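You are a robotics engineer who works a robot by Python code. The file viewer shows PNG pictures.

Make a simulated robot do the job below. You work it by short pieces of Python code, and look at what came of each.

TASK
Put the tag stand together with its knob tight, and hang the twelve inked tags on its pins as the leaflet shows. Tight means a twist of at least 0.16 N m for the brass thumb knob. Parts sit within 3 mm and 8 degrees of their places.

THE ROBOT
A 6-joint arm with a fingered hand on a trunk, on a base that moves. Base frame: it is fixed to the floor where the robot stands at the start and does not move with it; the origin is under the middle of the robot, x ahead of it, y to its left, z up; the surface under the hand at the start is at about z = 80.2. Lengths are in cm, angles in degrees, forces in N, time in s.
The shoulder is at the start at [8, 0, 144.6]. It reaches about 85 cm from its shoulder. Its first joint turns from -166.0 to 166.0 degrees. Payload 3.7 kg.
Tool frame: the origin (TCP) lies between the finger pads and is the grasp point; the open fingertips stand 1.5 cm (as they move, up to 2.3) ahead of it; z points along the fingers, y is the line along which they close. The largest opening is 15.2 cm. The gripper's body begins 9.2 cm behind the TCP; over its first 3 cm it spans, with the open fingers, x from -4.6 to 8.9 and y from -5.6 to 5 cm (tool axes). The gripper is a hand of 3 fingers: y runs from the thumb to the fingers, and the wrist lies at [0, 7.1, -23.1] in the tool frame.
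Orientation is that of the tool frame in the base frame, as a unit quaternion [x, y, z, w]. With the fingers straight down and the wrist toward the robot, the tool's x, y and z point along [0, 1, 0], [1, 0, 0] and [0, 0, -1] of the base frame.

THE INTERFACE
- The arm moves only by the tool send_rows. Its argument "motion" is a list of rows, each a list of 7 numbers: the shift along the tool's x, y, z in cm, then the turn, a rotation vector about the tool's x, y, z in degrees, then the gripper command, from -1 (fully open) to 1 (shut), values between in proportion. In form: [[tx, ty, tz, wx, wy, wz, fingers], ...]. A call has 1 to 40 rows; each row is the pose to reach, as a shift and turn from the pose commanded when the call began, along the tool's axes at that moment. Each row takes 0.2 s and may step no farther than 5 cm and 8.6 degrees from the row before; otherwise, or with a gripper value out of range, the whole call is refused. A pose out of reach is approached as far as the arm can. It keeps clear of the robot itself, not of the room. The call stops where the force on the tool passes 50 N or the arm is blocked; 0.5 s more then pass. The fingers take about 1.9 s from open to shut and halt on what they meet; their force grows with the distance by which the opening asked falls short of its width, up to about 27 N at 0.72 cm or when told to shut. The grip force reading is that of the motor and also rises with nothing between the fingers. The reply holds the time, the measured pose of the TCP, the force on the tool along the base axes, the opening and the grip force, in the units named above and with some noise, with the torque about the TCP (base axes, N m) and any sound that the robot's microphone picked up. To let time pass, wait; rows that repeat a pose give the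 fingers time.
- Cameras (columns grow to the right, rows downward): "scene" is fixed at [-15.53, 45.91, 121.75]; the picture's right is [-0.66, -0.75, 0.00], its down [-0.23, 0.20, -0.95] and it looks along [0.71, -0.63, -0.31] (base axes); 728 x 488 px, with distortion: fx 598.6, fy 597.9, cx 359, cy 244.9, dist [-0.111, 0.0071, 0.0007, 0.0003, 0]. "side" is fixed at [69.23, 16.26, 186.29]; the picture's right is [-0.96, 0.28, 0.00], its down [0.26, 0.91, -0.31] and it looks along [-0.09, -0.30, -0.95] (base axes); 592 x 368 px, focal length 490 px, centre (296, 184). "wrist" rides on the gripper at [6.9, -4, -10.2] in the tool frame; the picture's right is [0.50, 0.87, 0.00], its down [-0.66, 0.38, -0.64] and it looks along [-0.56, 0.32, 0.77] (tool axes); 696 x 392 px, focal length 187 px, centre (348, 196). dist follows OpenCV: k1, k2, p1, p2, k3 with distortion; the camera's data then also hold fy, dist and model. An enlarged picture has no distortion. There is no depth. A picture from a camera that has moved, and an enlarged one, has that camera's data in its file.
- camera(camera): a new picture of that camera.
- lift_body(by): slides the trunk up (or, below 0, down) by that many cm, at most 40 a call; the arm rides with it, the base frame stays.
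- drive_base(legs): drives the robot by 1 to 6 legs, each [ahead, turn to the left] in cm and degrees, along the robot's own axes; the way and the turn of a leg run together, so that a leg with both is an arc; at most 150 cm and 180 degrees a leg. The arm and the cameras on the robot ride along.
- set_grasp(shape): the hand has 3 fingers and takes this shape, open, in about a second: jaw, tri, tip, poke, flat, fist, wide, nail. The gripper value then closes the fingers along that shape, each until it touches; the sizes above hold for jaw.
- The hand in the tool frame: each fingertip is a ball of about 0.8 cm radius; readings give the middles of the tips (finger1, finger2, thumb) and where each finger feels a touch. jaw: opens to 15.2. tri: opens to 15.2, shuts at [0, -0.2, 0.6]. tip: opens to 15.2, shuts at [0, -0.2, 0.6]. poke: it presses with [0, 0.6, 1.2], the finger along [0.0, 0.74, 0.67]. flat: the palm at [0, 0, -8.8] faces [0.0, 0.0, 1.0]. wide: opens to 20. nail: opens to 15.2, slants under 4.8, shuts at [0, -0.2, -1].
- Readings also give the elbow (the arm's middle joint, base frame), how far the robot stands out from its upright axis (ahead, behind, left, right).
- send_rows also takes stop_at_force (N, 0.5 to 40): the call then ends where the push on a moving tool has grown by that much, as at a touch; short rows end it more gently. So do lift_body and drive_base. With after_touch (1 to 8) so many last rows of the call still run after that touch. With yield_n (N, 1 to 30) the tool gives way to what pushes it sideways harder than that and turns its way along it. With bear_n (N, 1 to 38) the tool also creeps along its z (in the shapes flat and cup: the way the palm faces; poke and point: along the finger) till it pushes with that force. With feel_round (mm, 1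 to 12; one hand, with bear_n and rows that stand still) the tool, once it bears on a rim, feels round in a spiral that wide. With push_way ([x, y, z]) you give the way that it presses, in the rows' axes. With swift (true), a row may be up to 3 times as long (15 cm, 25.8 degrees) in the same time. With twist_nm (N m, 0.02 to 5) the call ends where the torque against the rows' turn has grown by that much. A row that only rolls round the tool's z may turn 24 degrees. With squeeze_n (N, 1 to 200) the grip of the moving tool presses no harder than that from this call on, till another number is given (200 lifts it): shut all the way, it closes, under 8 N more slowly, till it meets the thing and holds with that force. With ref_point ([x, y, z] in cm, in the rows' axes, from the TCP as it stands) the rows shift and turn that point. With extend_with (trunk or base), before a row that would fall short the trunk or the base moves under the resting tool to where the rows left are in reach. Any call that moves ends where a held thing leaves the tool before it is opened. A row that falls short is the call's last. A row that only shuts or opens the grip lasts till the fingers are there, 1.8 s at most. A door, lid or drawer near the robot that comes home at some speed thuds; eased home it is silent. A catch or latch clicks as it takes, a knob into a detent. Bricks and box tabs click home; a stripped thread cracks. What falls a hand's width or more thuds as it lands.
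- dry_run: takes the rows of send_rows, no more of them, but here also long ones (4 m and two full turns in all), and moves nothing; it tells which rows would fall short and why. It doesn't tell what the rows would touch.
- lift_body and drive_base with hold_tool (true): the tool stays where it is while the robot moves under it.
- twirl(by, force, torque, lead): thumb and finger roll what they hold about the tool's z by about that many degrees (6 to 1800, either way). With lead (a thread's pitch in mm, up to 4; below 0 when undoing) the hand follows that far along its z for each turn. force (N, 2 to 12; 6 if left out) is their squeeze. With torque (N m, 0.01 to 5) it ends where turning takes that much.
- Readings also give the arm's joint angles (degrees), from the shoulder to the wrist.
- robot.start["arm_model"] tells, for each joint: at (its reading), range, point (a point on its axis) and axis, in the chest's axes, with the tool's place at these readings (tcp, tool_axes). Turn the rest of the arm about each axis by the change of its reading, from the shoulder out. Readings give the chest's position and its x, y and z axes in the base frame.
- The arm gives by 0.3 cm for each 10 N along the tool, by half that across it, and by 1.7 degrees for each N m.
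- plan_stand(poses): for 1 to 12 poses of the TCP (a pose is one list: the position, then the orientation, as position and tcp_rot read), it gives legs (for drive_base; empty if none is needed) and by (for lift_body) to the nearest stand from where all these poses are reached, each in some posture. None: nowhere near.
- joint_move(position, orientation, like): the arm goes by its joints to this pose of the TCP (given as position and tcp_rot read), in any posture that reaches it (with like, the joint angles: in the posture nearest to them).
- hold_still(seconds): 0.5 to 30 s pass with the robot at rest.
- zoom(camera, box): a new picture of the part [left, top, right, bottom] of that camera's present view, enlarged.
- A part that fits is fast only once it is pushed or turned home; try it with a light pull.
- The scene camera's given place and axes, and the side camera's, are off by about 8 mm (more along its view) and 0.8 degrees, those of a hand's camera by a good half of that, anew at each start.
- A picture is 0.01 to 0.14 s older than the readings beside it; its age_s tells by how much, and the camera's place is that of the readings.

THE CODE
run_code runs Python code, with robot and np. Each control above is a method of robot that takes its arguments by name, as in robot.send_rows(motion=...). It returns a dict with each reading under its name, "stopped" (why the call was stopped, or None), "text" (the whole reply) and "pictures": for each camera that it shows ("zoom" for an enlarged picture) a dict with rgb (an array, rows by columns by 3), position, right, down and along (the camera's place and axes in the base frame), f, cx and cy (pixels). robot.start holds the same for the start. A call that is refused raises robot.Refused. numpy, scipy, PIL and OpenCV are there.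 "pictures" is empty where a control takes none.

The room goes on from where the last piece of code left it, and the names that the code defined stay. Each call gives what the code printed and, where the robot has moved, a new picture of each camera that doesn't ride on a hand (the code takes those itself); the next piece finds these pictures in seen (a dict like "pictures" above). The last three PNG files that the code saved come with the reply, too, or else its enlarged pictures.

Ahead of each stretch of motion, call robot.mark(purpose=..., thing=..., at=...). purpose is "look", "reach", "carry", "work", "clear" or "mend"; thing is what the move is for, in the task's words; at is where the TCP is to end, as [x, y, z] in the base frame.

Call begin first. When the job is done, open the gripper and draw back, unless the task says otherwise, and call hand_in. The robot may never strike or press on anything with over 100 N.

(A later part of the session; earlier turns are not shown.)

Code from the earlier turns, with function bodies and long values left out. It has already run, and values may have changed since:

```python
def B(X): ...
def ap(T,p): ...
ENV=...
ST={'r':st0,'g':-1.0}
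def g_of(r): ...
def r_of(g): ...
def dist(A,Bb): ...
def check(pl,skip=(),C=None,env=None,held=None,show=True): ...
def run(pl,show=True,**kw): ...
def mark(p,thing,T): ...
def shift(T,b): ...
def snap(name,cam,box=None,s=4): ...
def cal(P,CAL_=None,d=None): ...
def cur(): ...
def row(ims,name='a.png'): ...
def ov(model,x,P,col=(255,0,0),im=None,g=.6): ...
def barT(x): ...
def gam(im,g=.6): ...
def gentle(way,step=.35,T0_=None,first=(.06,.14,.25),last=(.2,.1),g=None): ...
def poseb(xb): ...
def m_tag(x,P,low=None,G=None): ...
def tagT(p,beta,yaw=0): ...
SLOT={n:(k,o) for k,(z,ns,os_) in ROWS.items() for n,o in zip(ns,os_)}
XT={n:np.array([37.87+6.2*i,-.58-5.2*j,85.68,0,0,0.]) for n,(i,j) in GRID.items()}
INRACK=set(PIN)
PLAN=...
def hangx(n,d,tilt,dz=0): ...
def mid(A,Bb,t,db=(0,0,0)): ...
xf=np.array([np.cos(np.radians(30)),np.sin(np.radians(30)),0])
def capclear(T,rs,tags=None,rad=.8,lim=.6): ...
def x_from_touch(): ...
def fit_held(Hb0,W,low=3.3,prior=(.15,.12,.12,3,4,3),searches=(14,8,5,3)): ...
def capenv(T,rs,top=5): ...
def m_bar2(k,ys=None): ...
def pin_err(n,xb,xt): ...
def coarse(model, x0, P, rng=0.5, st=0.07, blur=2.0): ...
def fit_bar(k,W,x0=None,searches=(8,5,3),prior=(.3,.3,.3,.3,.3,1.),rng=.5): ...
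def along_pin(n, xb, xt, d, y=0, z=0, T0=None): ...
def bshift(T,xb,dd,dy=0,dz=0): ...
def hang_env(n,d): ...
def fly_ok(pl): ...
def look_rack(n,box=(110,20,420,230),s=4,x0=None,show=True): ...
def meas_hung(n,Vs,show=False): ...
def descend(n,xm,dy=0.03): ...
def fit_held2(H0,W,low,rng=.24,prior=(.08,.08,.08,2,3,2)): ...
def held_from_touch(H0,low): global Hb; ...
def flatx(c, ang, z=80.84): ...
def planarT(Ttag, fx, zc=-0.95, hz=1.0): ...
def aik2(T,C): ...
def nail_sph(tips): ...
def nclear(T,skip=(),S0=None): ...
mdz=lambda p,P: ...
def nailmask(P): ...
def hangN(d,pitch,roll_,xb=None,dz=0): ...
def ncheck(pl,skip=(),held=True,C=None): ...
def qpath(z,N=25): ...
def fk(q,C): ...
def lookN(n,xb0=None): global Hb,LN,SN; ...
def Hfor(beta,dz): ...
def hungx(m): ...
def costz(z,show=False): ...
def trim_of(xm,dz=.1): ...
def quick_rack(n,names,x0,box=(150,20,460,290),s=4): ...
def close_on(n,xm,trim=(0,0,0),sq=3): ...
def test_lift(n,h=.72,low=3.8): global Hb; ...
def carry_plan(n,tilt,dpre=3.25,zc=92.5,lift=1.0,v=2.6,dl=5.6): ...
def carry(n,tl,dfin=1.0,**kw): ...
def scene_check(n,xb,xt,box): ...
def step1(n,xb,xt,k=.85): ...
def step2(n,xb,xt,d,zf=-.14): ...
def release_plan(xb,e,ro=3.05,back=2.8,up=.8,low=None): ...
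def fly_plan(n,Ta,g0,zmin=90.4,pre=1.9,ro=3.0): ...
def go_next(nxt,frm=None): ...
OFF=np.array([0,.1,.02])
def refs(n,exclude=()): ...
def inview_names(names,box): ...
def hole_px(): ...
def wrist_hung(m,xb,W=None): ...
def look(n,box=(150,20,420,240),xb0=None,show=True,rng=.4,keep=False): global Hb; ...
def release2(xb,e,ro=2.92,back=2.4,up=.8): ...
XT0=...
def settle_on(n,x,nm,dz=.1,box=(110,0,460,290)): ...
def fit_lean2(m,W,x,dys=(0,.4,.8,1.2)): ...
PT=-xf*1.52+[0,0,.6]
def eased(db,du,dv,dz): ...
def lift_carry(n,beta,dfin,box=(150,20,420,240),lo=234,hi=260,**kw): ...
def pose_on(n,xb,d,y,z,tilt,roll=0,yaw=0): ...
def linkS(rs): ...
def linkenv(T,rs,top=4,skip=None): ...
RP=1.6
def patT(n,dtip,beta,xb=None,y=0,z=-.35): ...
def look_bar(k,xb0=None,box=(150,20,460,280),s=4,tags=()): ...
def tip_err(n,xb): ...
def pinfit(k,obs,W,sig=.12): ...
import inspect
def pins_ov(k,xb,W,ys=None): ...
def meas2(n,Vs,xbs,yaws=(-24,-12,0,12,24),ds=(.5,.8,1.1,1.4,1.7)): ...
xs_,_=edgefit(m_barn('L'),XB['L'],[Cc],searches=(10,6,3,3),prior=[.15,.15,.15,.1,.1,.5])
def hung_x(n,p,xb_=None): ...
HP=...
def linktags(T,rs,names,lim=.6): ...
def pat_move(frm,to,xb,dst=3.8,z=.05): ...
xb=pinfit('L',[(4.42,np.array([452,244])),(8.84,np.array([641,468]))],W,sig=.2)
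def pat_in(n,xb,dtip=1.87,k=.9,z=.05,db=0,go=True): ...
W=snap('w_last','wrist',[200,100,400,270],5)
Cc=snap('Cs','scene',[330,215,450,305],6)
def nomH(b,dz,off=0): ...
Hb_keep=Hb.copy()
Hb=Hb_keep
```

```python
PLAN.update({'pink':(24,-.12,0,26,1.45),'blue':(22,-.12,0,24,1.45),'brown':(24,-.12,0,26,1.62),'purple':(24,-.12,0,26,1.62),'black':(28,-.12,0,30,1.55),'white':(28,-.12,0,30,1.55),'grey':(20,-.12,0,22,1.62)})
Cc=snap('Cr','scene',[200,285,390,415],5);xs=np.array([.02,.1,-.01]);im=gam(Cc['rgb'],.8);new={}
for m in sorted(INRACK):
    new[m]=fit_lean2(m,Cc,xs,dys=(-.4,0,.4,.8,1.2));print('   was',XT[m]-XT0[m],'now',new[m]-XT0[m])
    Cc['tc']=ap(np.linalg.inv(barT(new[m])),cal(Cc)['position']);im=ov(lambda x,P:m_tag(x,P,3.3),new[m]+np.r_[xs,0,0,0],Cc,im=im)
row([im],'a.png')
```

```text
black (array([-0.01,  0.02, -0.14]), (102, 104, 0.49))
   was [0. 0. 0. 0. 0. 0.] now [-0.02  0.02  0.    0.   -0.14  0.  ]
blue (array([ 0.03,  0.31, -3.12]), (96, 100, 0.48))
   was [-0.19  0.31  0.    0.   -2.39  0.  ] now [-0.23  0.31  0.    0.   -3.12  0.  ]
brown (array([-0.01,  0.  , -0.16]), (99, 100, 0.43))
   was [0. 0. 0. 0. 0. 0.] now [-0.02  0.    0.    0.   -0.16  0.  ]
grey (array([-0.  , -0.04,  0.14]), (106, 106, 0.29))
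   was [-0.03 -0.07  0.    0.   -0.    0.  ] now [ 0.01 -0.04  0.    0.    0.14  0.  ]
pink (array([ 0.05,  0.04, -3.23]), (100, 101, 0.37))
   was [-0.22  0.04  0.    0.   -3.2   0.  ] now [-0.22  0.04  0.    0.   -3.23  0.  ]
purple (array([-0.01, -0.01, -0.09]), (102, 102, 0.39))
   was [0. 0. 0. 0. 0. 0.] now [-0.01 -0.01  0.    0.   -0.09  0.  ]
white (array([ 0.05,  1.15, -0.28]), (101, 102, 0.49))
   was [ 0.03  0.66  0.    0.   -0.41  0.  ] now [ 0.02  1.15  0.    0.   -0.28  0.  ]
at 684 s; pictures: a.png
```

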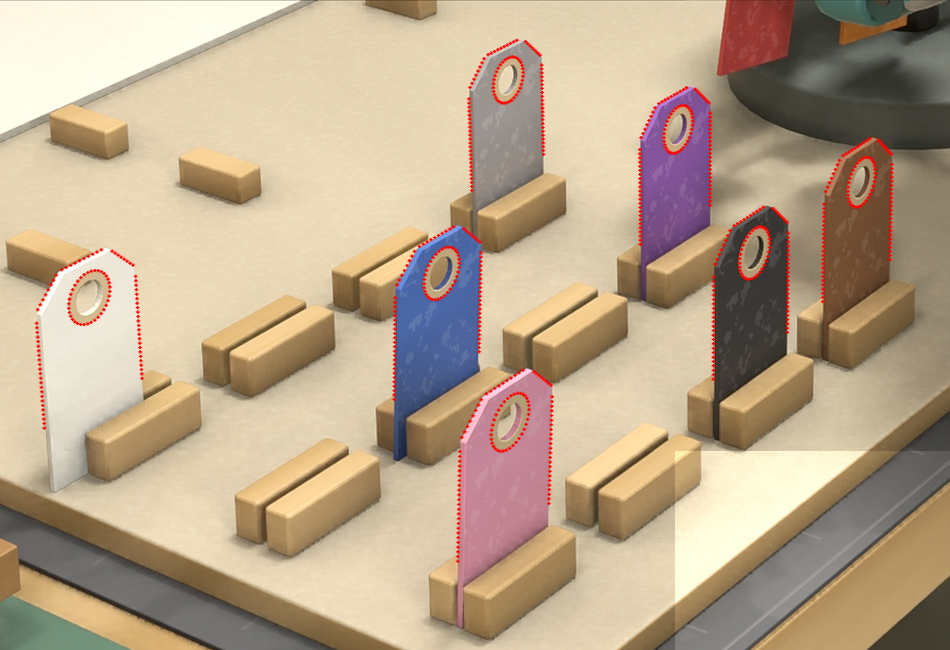

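```python
for m in new:XT[m]=new[m]
PT=-xf*1.46+np.array([0,0,.6])
def leave_to(n,xb,frm,back=2.2,go=True):
    Tc_=cur();e=tip_err(frm,xb);y=-e[1]*.6
    pl=gentle([bshift(Tc_,xb,.55,y)],step=.4,first=(.15,),last=())
    Ta=bshift(Tc_,xb,back-.9,y,.1);pl.append((Ta,ST['g']))
    Tp,p2=fly_plan(n,Ta,ST['g']);pl+=p2
    o,bad=check(pl[4:],skip=tuple(INRACK));w=fly_ok(pl)
    print([round(linkenv(T,[r_of(g)]*3,1,skip=tuple(INRACK)+(frm,))[0][0],2) for T,g in pl]);print([round(dist(a[0],b[0])[0],1) for a,b in zip(pl,pl[1:])])
    if go and w>.2 and not bad and o[0][0]>.3:
        mark('reach',n+' tag',Tp);return run(pl)
    print('NOT RUN');return pl
pl=leave_to('pink',xb,'red',go=False)
for T,g in pl:print(B(T[:3,3]).round(1),round(r_of(g),2))
```

```text
rows 11 unreach [] clear [(0.38, 'pL4', 'th', 0), (1.92, 'orange', 'th', 0), (2.0, 'pM3', 'th', 0), (3.1, 'red', 'th', 1), (3.58, 'table', 'f1', 9)]
  qmin [-30.  -4.  97. -53. -78. -94.] qmax [ 10.  -1. 102. -46. -48. -79.] maxstep [5. 1. 3. 1. 4. 3.]
rack clearance (0.6, 8)
[-0.03, 0.05, 0.19, 0.44, 0.59, 2.14, 4.04, 5.74, 5.4, 5.16, 5.01, 5.1, 4.45, 3.95, 3.95]
[np.float64(0.2), np.float64(0.2), np.float64(0.8), np.float64(1.4), np.float64(2.8), np.float64(2.9), np.float64(2.9), np.float64(2.9), np.float64(2.9), np.float64(2.9), np.float64(2.9), np.float64(1.9), np.float64(1.0), np.float64(0.0)]
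NOT RUN
[ 43.8 -23.4  89.9] 1.6
[ 43.6 -23.4  89.9] 1.6
[ 43.4 -23.4  89.9] 1.6
[ 42.6 -23.3  90. ] 1.6
[ 41.9 -22.1  90.2] 1.6
[ 41.3 -19.3  90.4] 1.6
[ 40.7 -16.5  90.2] 1.78
[ 39.9 -13.7  90. ] 2.02
[ 39.1 -11.   89.8] 2.25
[38.3 -8.2 89.6] 2.48
[37.5 -5.4 89.4] 2.71
[36.7 -2.6 89.2] 2.94
[36.3 -1.1 88.2] 3.0
[36.1 -0.4 87.4] 3.0
[36.1 -0.4 87.4] 3.0
at 684 s; pictures: none, as the robot has not moved
```

```python
def leave_to(n,xb,frm,back=2.0,go=True,**kw):
    Tc_=cur();e=tip_err(frm,xb);y=-e[1]*.6
    pl=[(bshift(Tc_,xb,d,y*min(1,d/.5),z),ST['g']) for d,z in((.15,0),(.5,0),(1.15,0),(back,.1))]
    Tp,p2=fly_plan(n,pl[-1][0],ST['g'],**kw);pl+=p2
    o,bad=check(pl[4:],skip=tuple(INRACK));w=fly_ok(pl)
    print([round(linkenv(T,[r_of(g)]*3,1,skip=tuple(INRACK)+(frm,))[0][0],2) for T,g in pl])
    if go and w>.2 and not bad and o[0][0]>.3:
        mark('reach',n+' tag',Tp);return run(pl)
    print('NOT RUN');return pl
r=leave_to('pink',xb,'red')
x,xm=look_rack('pink')
Cc=snap('Cs','scene',[330,215,450,305],6);row([Cc['rgb']],'b.png')
```

```text
rows 11 unreach [] clear [(1.03, 'pL4', 'th', 0), (2.5, 'orange', 'th', 0), (2.58, 'pM3', 'th', 0), (3.58, 'table', 'f1', 9), (3.68, 'red', 'th', 1)]
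  qmin [-30.  -5.  97. -53. -78. -94.] qmax [ 10.  -2. 103. -46. -48. -79.] maxstep [5. 1. 3. 1. 4. 3.]
rack clearance (0.7, 8)
[-0.02, 0.15, 0.39, 0.81, 1.28, 2.6, 4.35, 5.74, 5.4, 5.17, 5.04, 5.13, 4.46, 3.95, 3.95]
t 687.6 B [36.34 -0.6  87.36] F [ 0.59  0.25 -0.2 ] open 4.39 gf 0.1 q [-29.7, -1.9, 0.0, 96.2, -53.1, -77.7, -79.2] zc 142.75 ["joints allow a turn about the tool's z of: [80.0, -70.0]", 'stops so far: 1']
['pink', 'blue', 'black', 'white'] [-0.01  0.12  0.04] (228, 240, 0.62) pink [ 0.02  0.   -0.    0.62 -0.39 -0.2 ] (101, 101, 0.37)
at 688 s; pictures: scene, side, a.png, b.png
```

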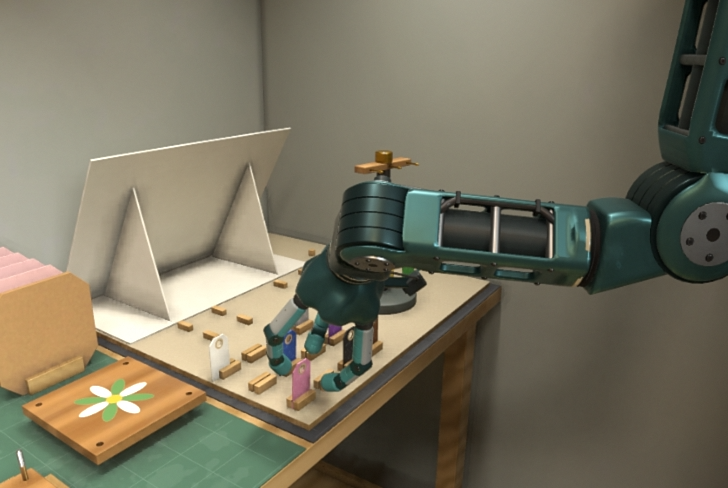

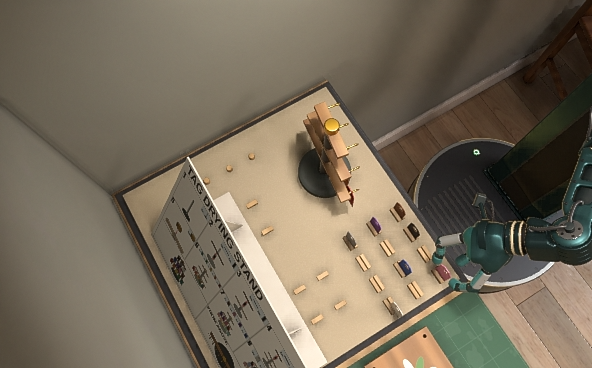

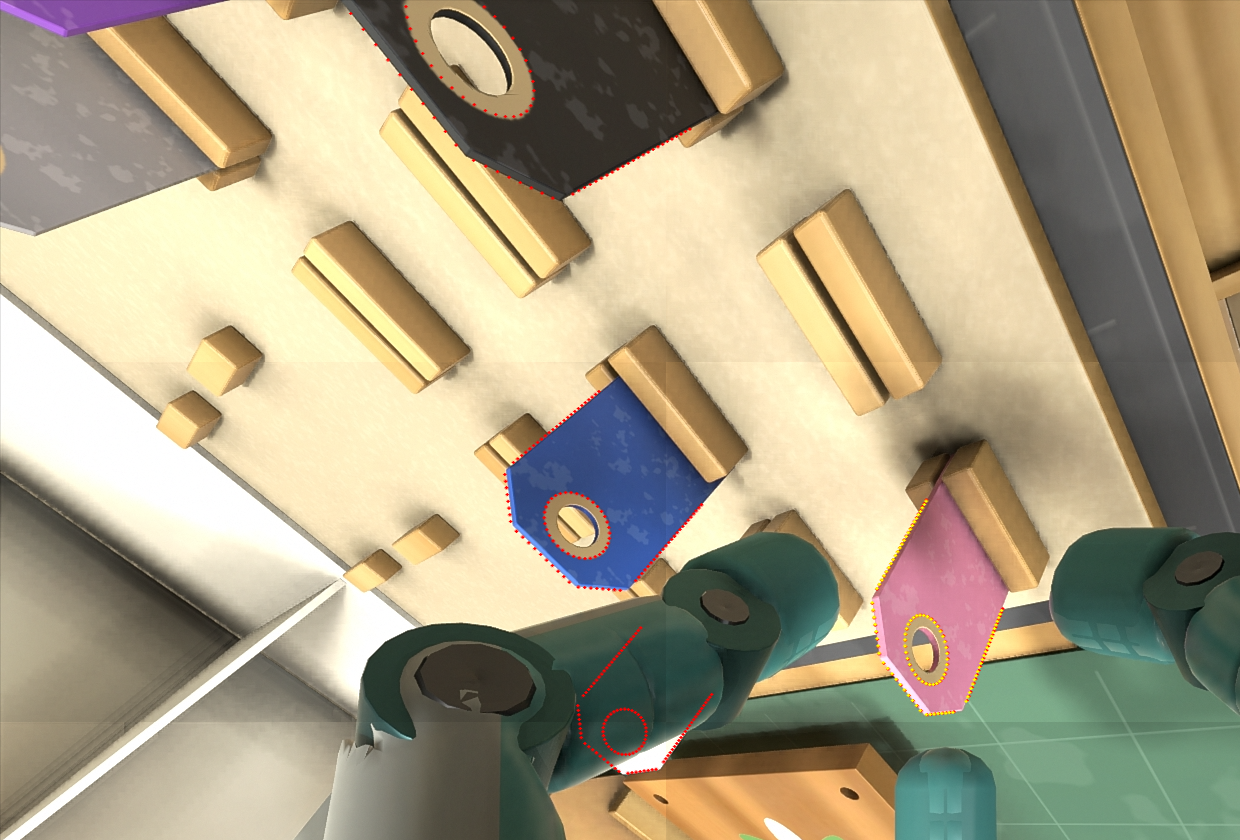

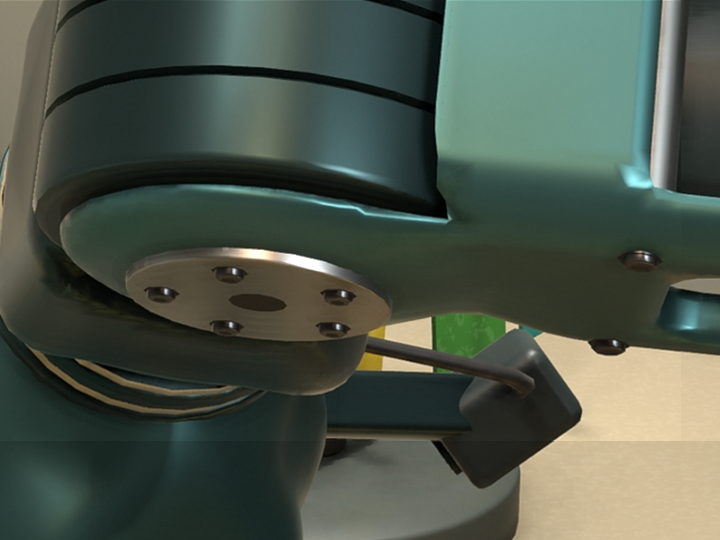

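```python
Ss=snap('Ss','side',[290,90,390,220],6);row([Ss['rgb']],'c.png')
descend('pink',xm)
x,xm,tr=settle_on('pink',x,['pink','blue','black','white'],dz=-.12)
```

```text
rows 7 unreach [] clear [(1.74, 'table', 'f1', 5), (2.64, 'horange', 'th', 5), (5.19, 'hred', 'th', 5), (9.5, 'column', 'arm', 0), (19.26, 'pink', 'wrist', 5)]
  qmin [-30.  -2.  92. -54. -77. -79.] qmax [-30.  -2.  96. -53. -76. -75.] maxstep [0. 0. 1. 0. 0. 1.]
t 689.1 B [35.99 -0.46 85.69] F [ 0.16 -0.56  0.1 ] open 4.39 gf 0.0 q [-30.4, -1.9, 0.0, 92.7, -53.9, -76.1, -75.8] zc 142.75 ["joints allow a turn about the tool's z of: [270.0, -60.0]", 'stops so far: 1']
None
['pink', 'blue', 'black', 'white']
[ 0.09  0.07 -0.03] (226, 229, 0.66) tag [ 0.01  0.   -0.    0.5  -0.41 -0.23] (81, 82, 0.3)
to trim [ 0.03 -0.1  -0.07]
hole px [228.69 457.37]
at 689 s; pictures: scene, side, c.png, b.png
```

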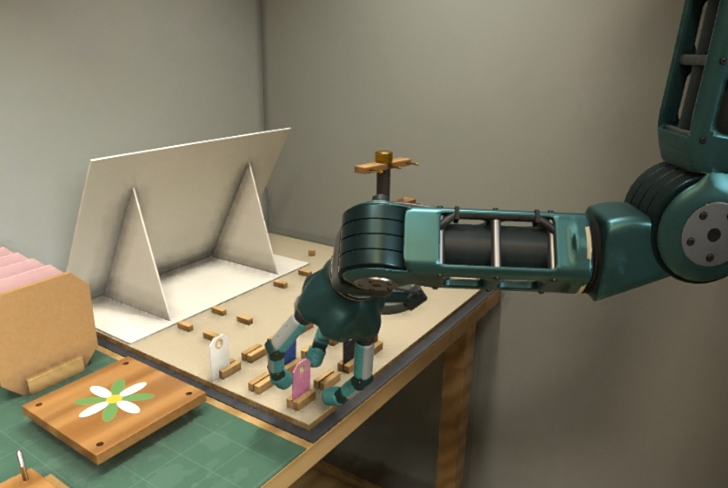

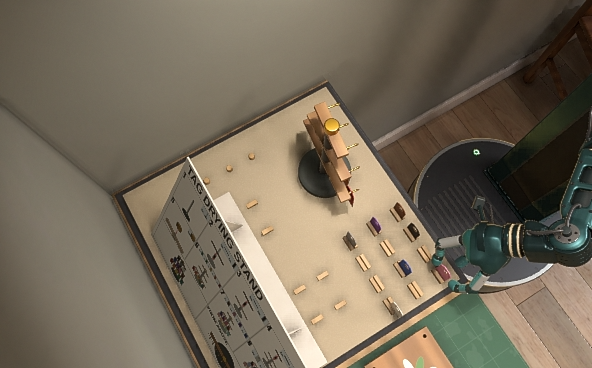

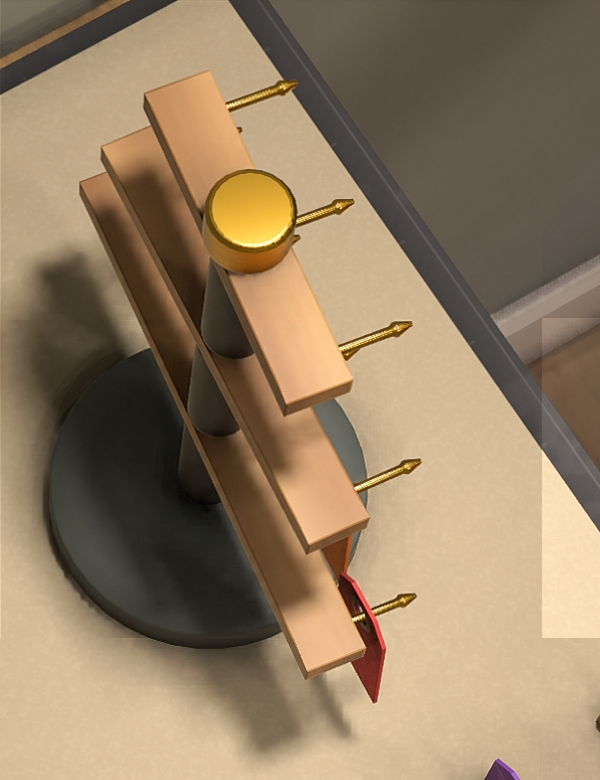

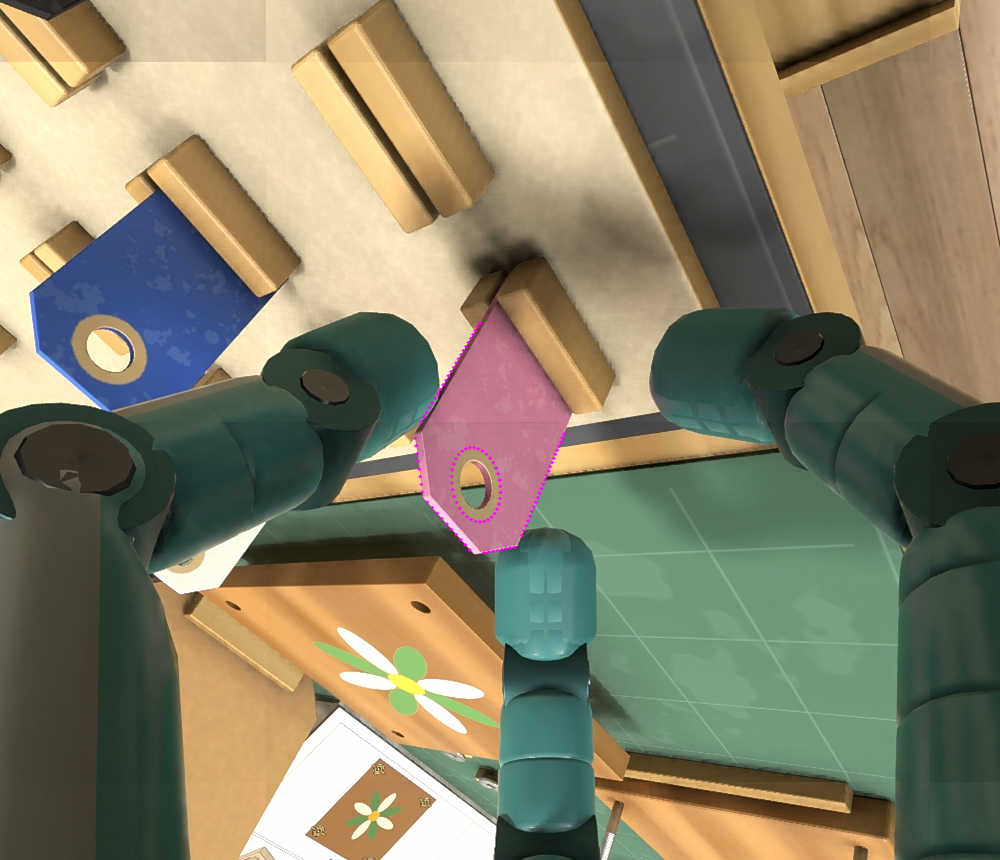

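```python
mark('reach','pink tag',cur())
xt=close_on('pink',xm,trim=(.10,-.07,-.06));print(hole_px())
```

```text
t 690.2 az 118.0 B [36.06 -0.49 85.63] F [ 0.58  0.98 -0.3 ] M [-0.03, -0.01, -0.02] gf 3.4 r [2.27 2.67 2.61] None []
[None, [-1.95, 0.75, 0.63], [-0.3, -2.0, 0.53]] [[1.97, 1.12, 0.52], [-2.32, 1.33, 0.63], [0.01, -2.61, 0.56]]
touch depth 1.3137495373796555 1.2598076211353315 before 1.5027314431909757
hole [-1.35 -0.68  0.39] depth -1.5045798045525902 [37.64 -0.32 85.83 -0.77 -4.1  -0.31] (73, 74, 0.42)
[[-3.51 -0.11 -1.39]
 [-0.09  2.22 -0.25]
 [-0.12 -2.35 -0.25]] [None, [-0.11, 1.54, -0.27], [-0.17, -1.67, -0.23]]
[236.13 476.24]
at 690 s; pictures: scene, side, a.png
```

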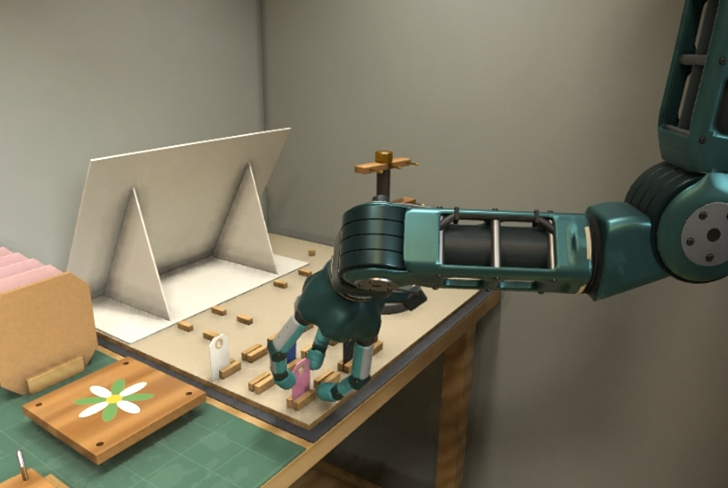

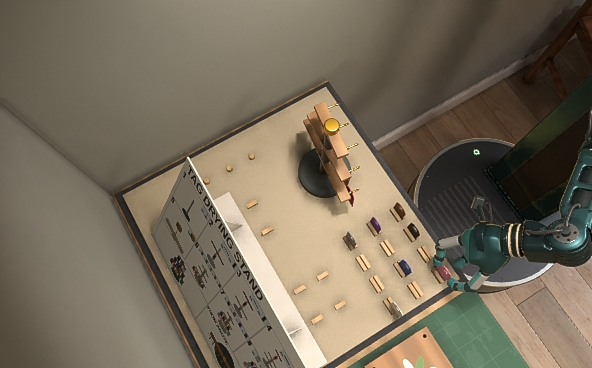

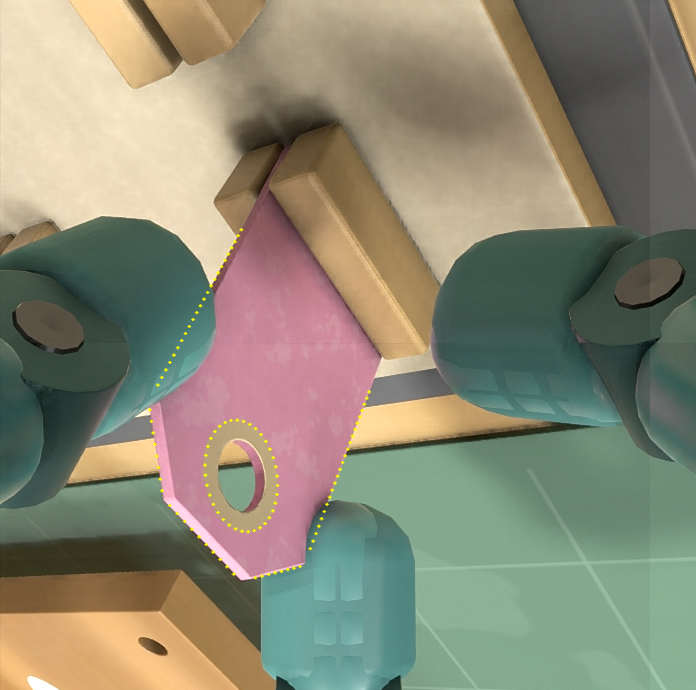

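```python
res=lift_carry('pink',26,1.45,lo=230)
if res: xb,xt,e=res
```

```text
t 691.3 az 118.0 B [36.17 -0.39 86.21] F [-0.49 -0.28  0.3 ] M [-0.02, 0.0, -0.01] gf 3.1 r [2.27 2.67 2.61] None []
[None, [-1.98, 0.78, 0.61], [-0.35, -1.89, 0.56]] [[1.97, 1.12, 0.52], [-2.32, 1.33, 0.63], [0.01, -2.61, 0.56]]
touch depth 1.3247302994931887 1.2481088913245535 apart 3.128625896459978
hole [-1.32 -0.69  0.39] depth 1.4856284127634838 was 1.5045798045525902 [37.67 -0.34 86.5  -0.69 -3.65 -0.71] (73, 75, 0.52)
[[-3.47 -0.12 -1.42]
 [-0.08  2.25 -0.25]
 [-0.08 -2.33 -0.25]] [None, [-0.1, 1.6, -0.25], [-0.14, -1.53, -0.26]]
hole px [236.13 476.24] [236.32 474.74]
tilt 5.75 [(0.17, 'pM0', 'thd'), (0.33, 'pM2', 'f2d'), (0.51, 'barM', 'tht'), (0.61, 'spP', 'f2t')]
rows 17 unreach [] clear [(0.53, 'pM0', 'th', 15), (0.59, 'pM1', 'held', 15), (0.7, 'pM2', 'f2', 15), (1.08, 'pM1', 'f2', 15), (2.05, 'black', 'held', 3)]
  qmin [ -29.   -6.  102.  -52.  -82. -137.] qmax [ 33.   9. 115. -14. -56. -86.] maxstep [5. 2. 4. 4. 3. 4.]
t 695.9 B [ 40.12 -34.28  96.42] F [0.49 0.28 0.  ] open 3.39 gf 3.0 q [31.9, 8.8, 0.0, 102.3, -15.2, -56.2, -135.7] zc 142.75 ['touch: [-, [-1.89, 0.81, 0.63], [-0.29, -2.02, 0.63]]', "joints allow a turn about the tool's z of: [90.0, -20.0]", 'stops so far: 1']
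[None, [-1.89, 0.81, 0.63], [-0.29, -2.02, 0.63]] [[1.97, 1.12, 0.52], [-2.32, 1.33, 0.63], [0.01, -2.61, 0.56]]
bar [-0.05  0.07 -0.   -0.06  0.02  0.7 ] (156, 158, 0.5) tag (95, 95, 0.46) hole in hand [-1.35 -0.69  0.45] range 14.12 
 d,y,z [ 3.43 -0.03 -0.11] tag turn [-0.3  -5.02 -0.21]
at 696 s; pictures: scene, side, a.png
```

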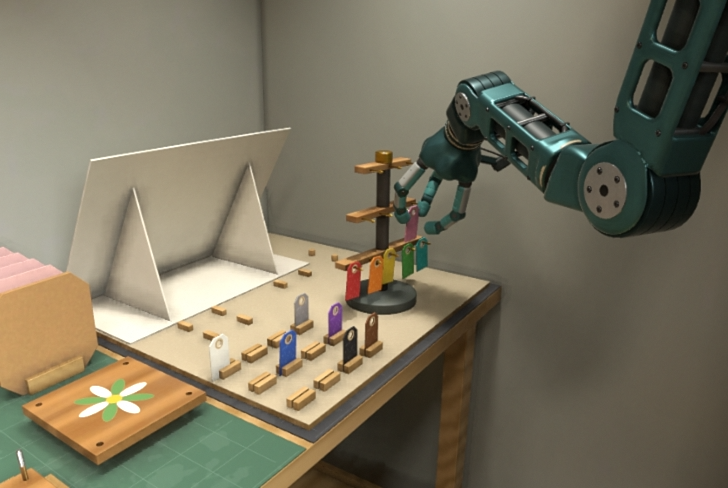

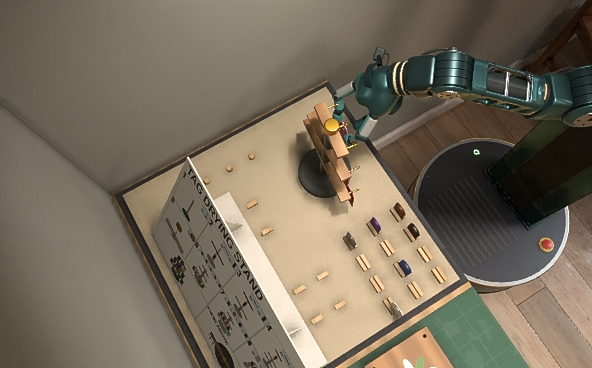

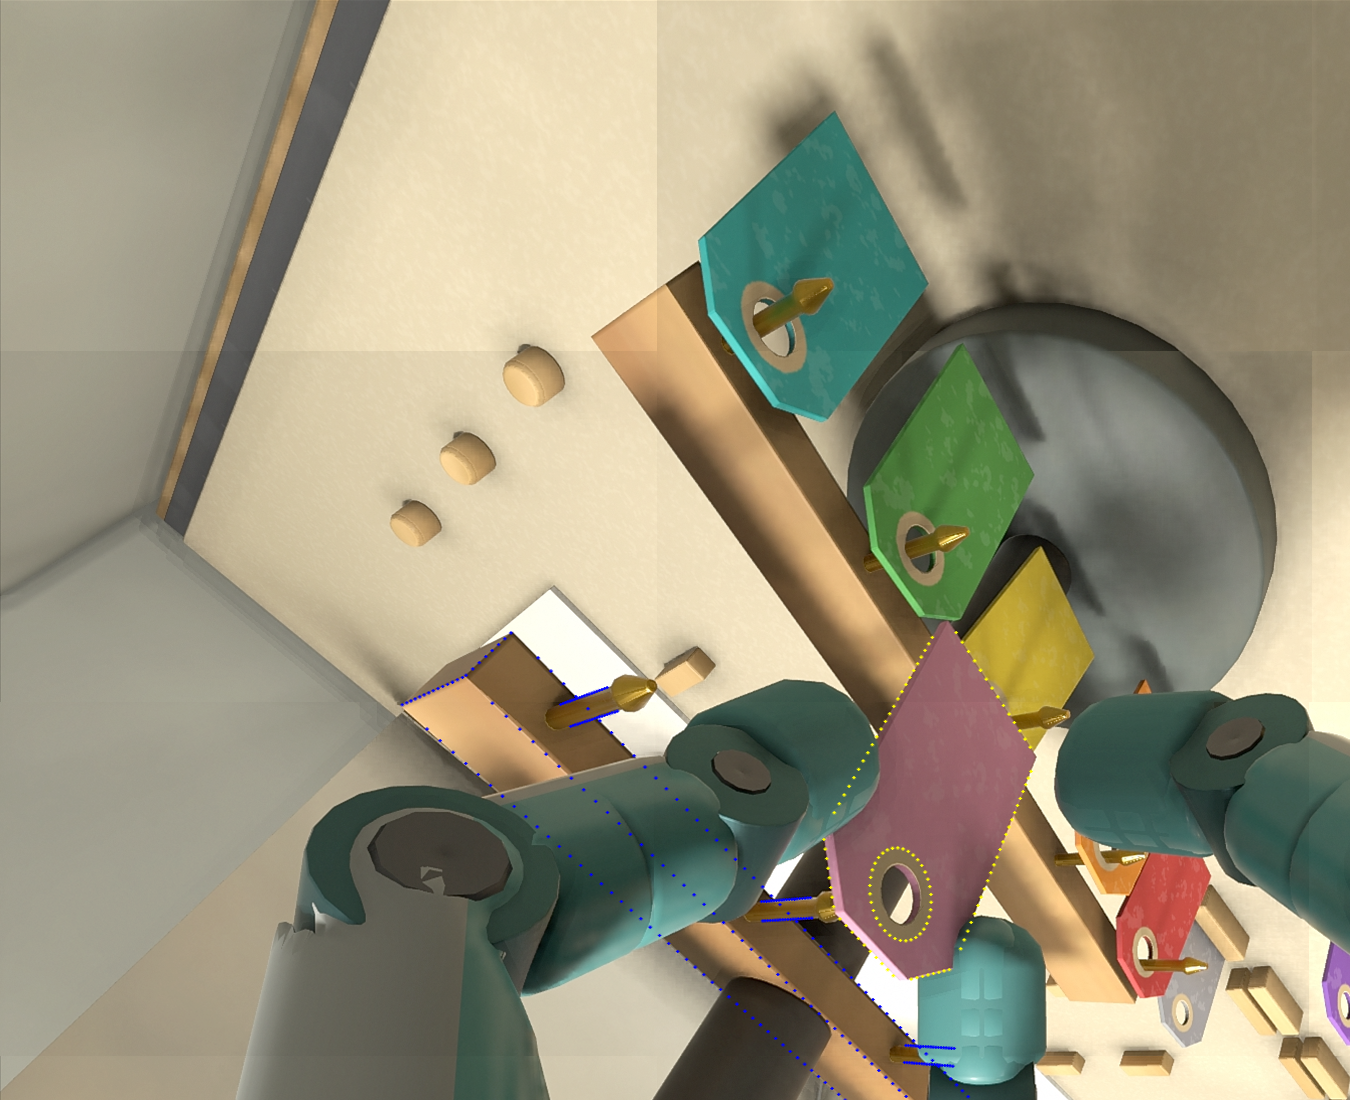

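```python
p=scene_check('pink',xb,xt,[335,165,450,265])
print(linkenv(along_pin('pink',xb,xt,1.45,0,-.14),[2.27,2.95,2.95],6))
```

```text
scene: tag right/up of the wrist estimate [-0.05 -0.11] (108, 119, 0.52) (54, 56, 0.64)
[(0.1, 'pM2', 'f2t'), (0.14, 'pM0', 'tht'), (0.48, 'barM', 'tht'), (0.61, 'spP', 'f2t'), (0.75, 'pS1', 'f2p'), (0.87, 'pS0', 'thp')]
at 696 s; pictures: b.png
```

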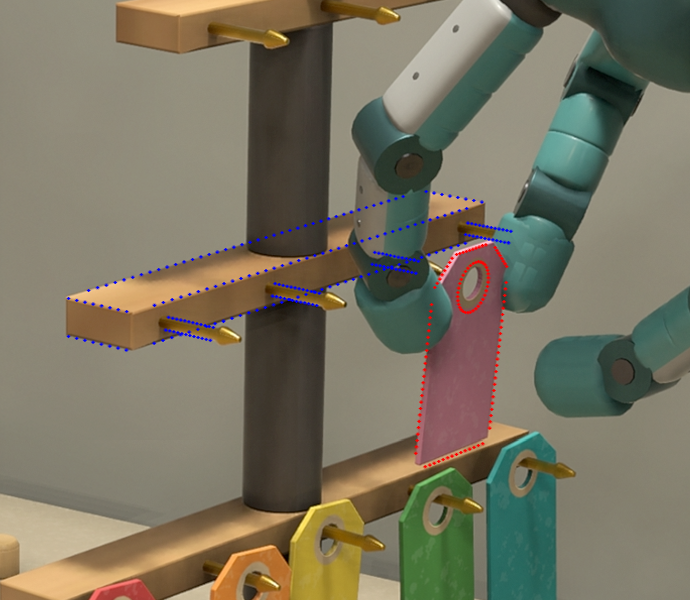

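```python
r=step1('pink',xb,xt)
xb,xt,e=look('pink',xb0=xb,keep=True)
Cc=snap('Cs','scene',[370,185,430,245],6);row([Cc['rgb']],'b.png')
```

```text
bar [ 0.03  0.02  0.02 -0.06  0.06  0.68] (119, 125, 0.48) tag (88, 88, 0.46) hole in hand [-1.35 -0.69  0.45] range 14.16 
 d,y,z [ 2.45 -0.09  0.03] tag turn [-0.3  -5.12 -0.19]
at 697 s; pictures: scene, side, a.png, b.png
```

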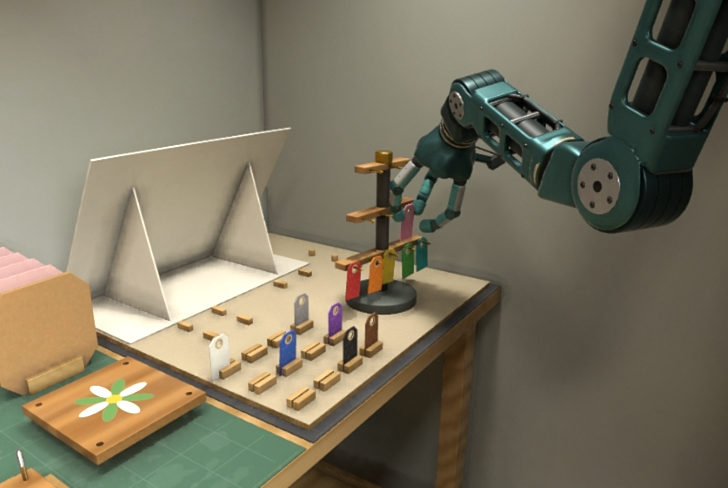

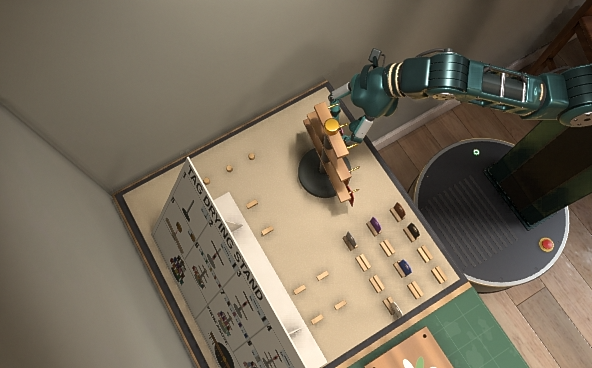

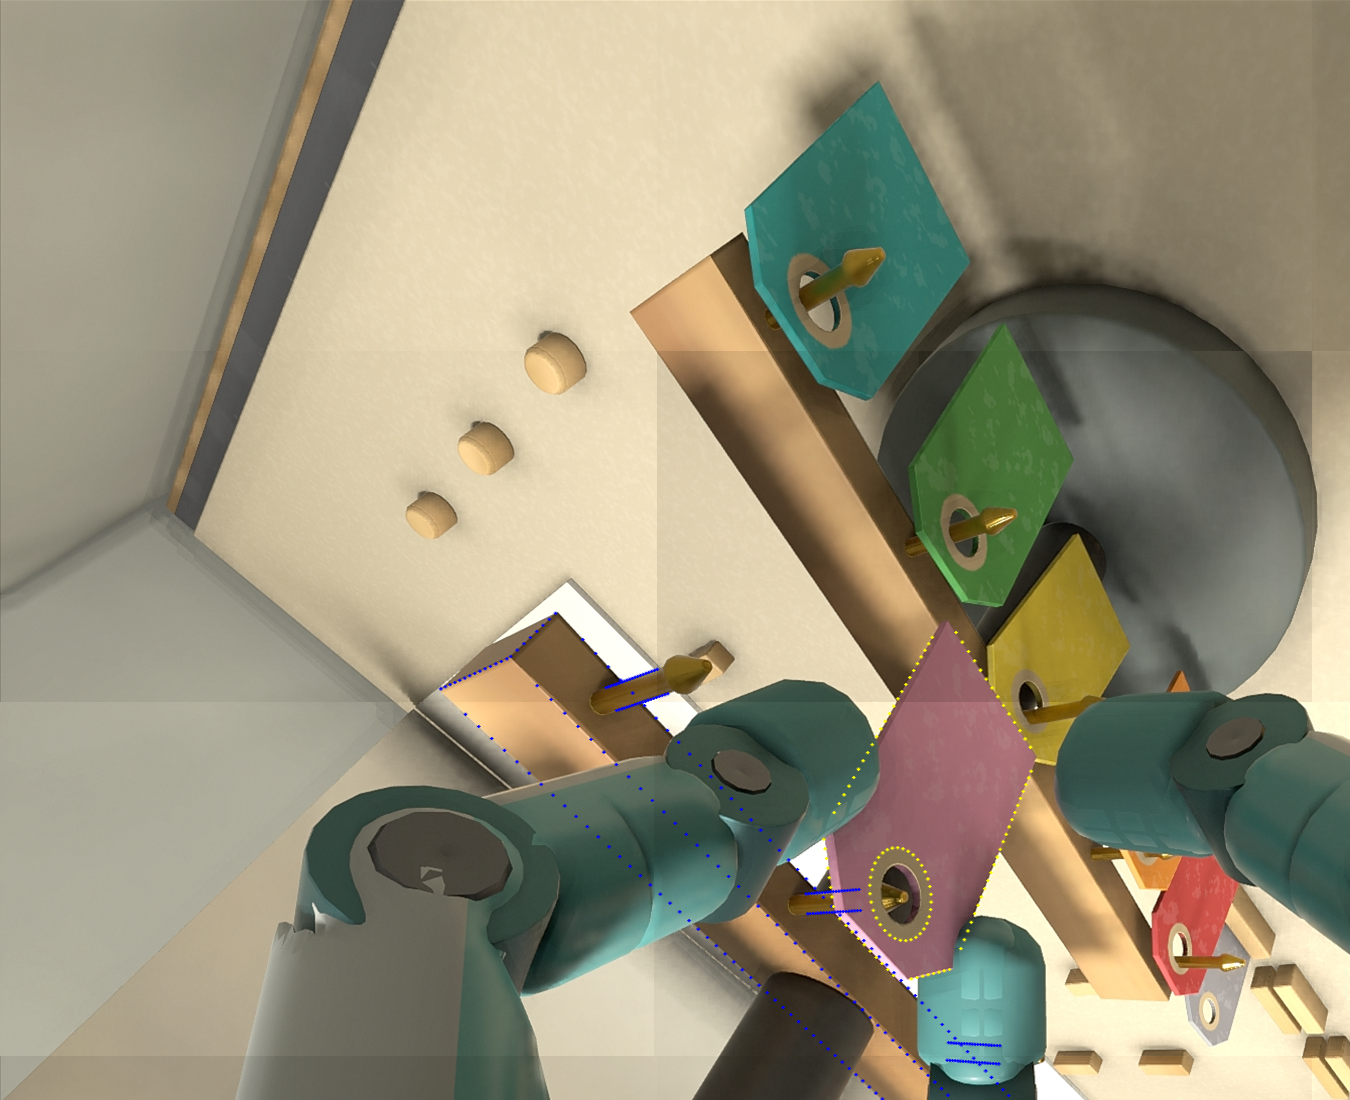

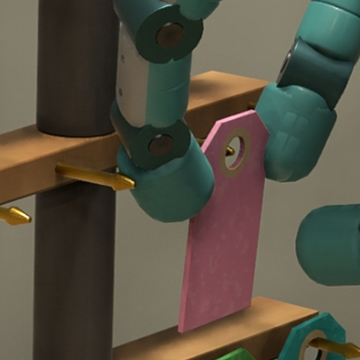

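```python
r=step2('pink',xb,xt,1.42)
xb,xt,e=look('pink',xb0=xb,keep=True)
Cc=snap('Cs','scene',[370,185,430,245],6);row([Cc['rgb']],'b.png')
```

```text
t 699.0 B [ 42.   -34.57  96.46] F [-0.28  0.49 -0.8 ] open 3.39 gf 3.2 q [30.6, 11.6, 0.0, 98.6, -16.7, -55.7, -134.0] zc 142.75 ['touch: [-, [-1.92, 0.74, 0.57], [-0.27, -1.98, 0.54]]', "joints allow a turn about the tool's z of: [100.0, -20.0]", 'stops so far: 1']
bar [ 0.    0.19  0.06 -0.1   0.05  0.78] (110, 114, 0.41) tag (92, 92, 0.47) hole in hand [-1.35 -0.68  0.45] range 14.15 
 d,y,z [ 1.49 -0.03 -0.06] tag turn [-0.38 -4.9  -0.25]
at 699 s; pictures: scene, side, a.png, b.png
```

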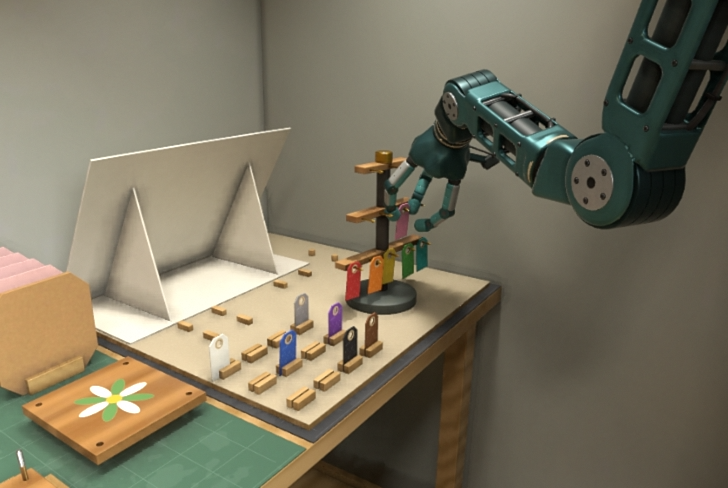

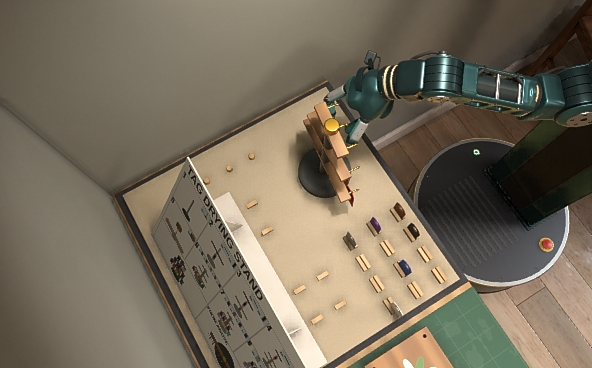

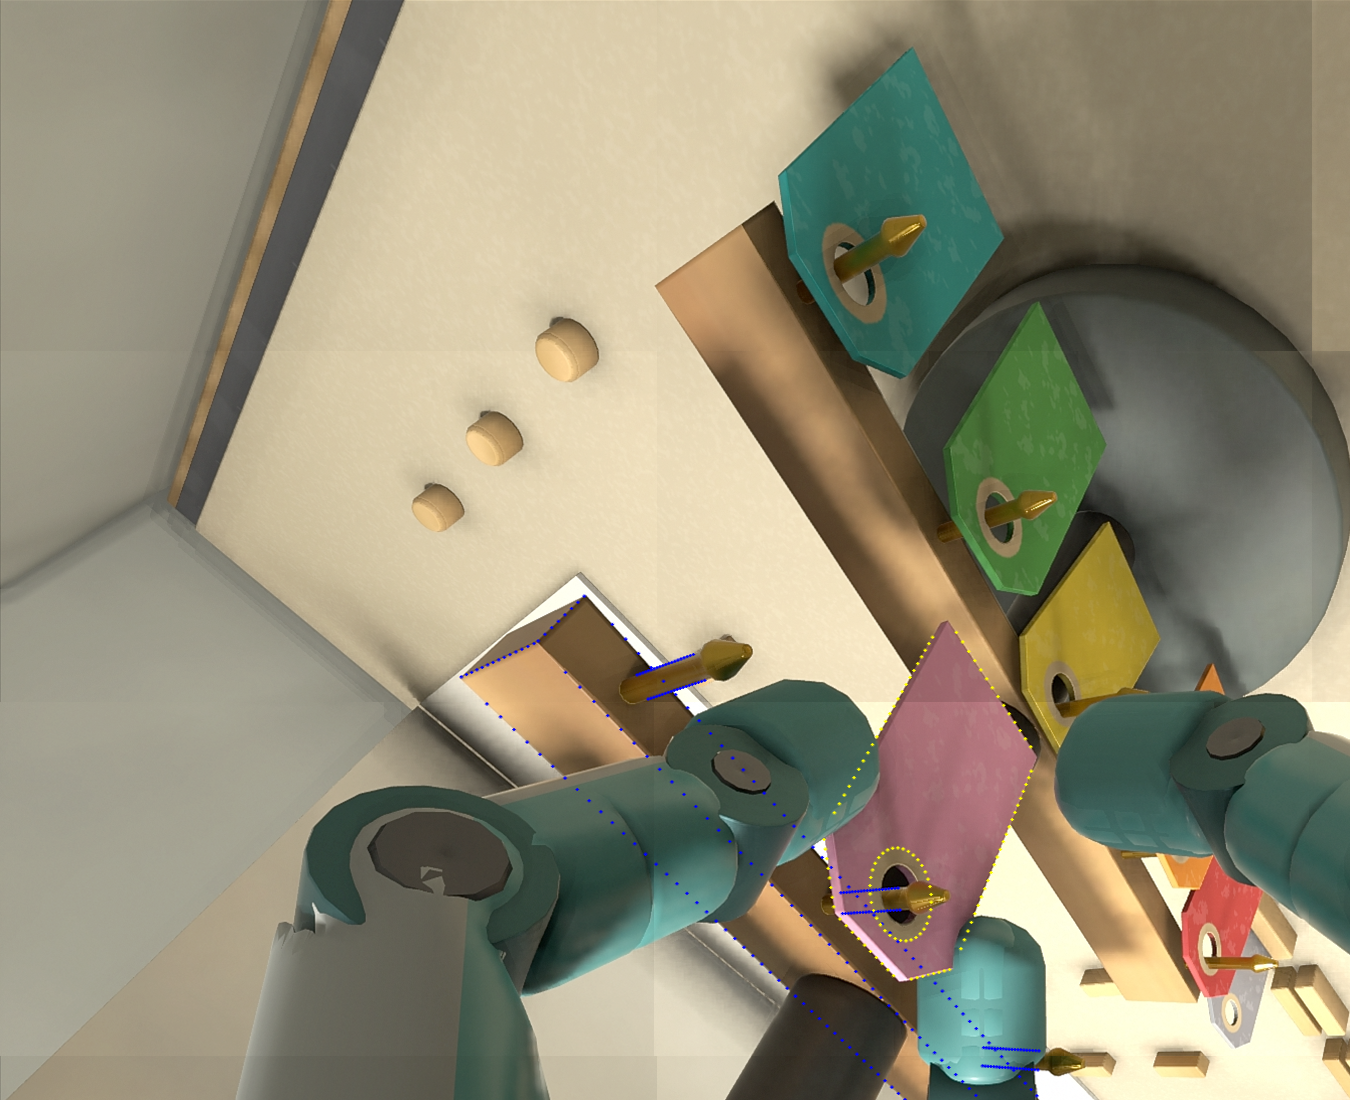

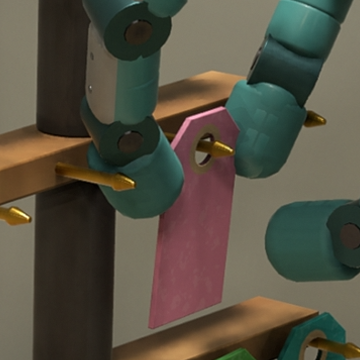

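```python
def release_pre(n,xb,e,bp=34,ro=2.92,z=0.):
    Tc_=cur();g=g_of(ro);dz=min(0,-.16-e[2]);y=-e[1]*.7
    pl=[(bshift(Tc_,xb,0,y,dz),g),(bshift(Tc_,xb,.03,y,dz),g),(bshift(Tc_,xb,.25,y,dz),g),(bshift(Tc_,xb,.75,y,dz+.05),g),(bshift(Tc_,xb,1.3,y,.1),g)]
    Tg=patT(n,3.5,bp,xb,z=z);A=pl[-1][0];g2=g_of(RP)
    pl+=[(mid(A,Tg,t),g+(g2-g)*s) for t,s in((.4,.35),(.75,.7),(1,.92),(1,1),(1,1))]
    print([linkenv(T,[r_of(g)]*3,1)[0] for T,g in pl[4:]],dist(A,Tg))
    mark('clear',n+' tag',Tg);return run(pl)
r=release_pre('pink',xb,e);print(r['fingertips'],tip_err('pink',xb))
W=snap('w_last','wrist',[200,100,400,270],5);row([pins_ov('M',xb,W)],'a.png')
Cc=snap('Cs','scene',[335,165,450,275],6);row([Cc['rgb']],'b.png')
```

```text
[(0.23, 'pM2', 'f2t'), (0.63, 'pM2', 'f2t'), (0.75, 'pM1', 'tht'), (0.64, 'pM1', 'tht'), (0.6, 'pM1', 'tht'), (0.6, 'pM1', 'tht')] (np.float64(0.4181731302405589), np.float64(7.999005305201166))
t 702.5 B [ 40.63 -34.38  96.85] F [-0.25 -0.55 -0.6 ] open 1.47 gf 0.0 q [33.5, 5.1, 0.0, 103.4, -12.8, -46.8, -133.1] zc 142.75 ['mean force: [-0.08, -0.06, -0.31]', "joints allow a turn about the tool's z of: [110.0, -20.0]", 'stops so far: 1']
[[1.27, 0.79, 0.57], [-1.41, 0.85, 0.57], [0.0, -1.59, 0.71]] [ 3.51 -0.01 -0.06]
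at 702 s; pictures: scene, side, a.png, b.png
```

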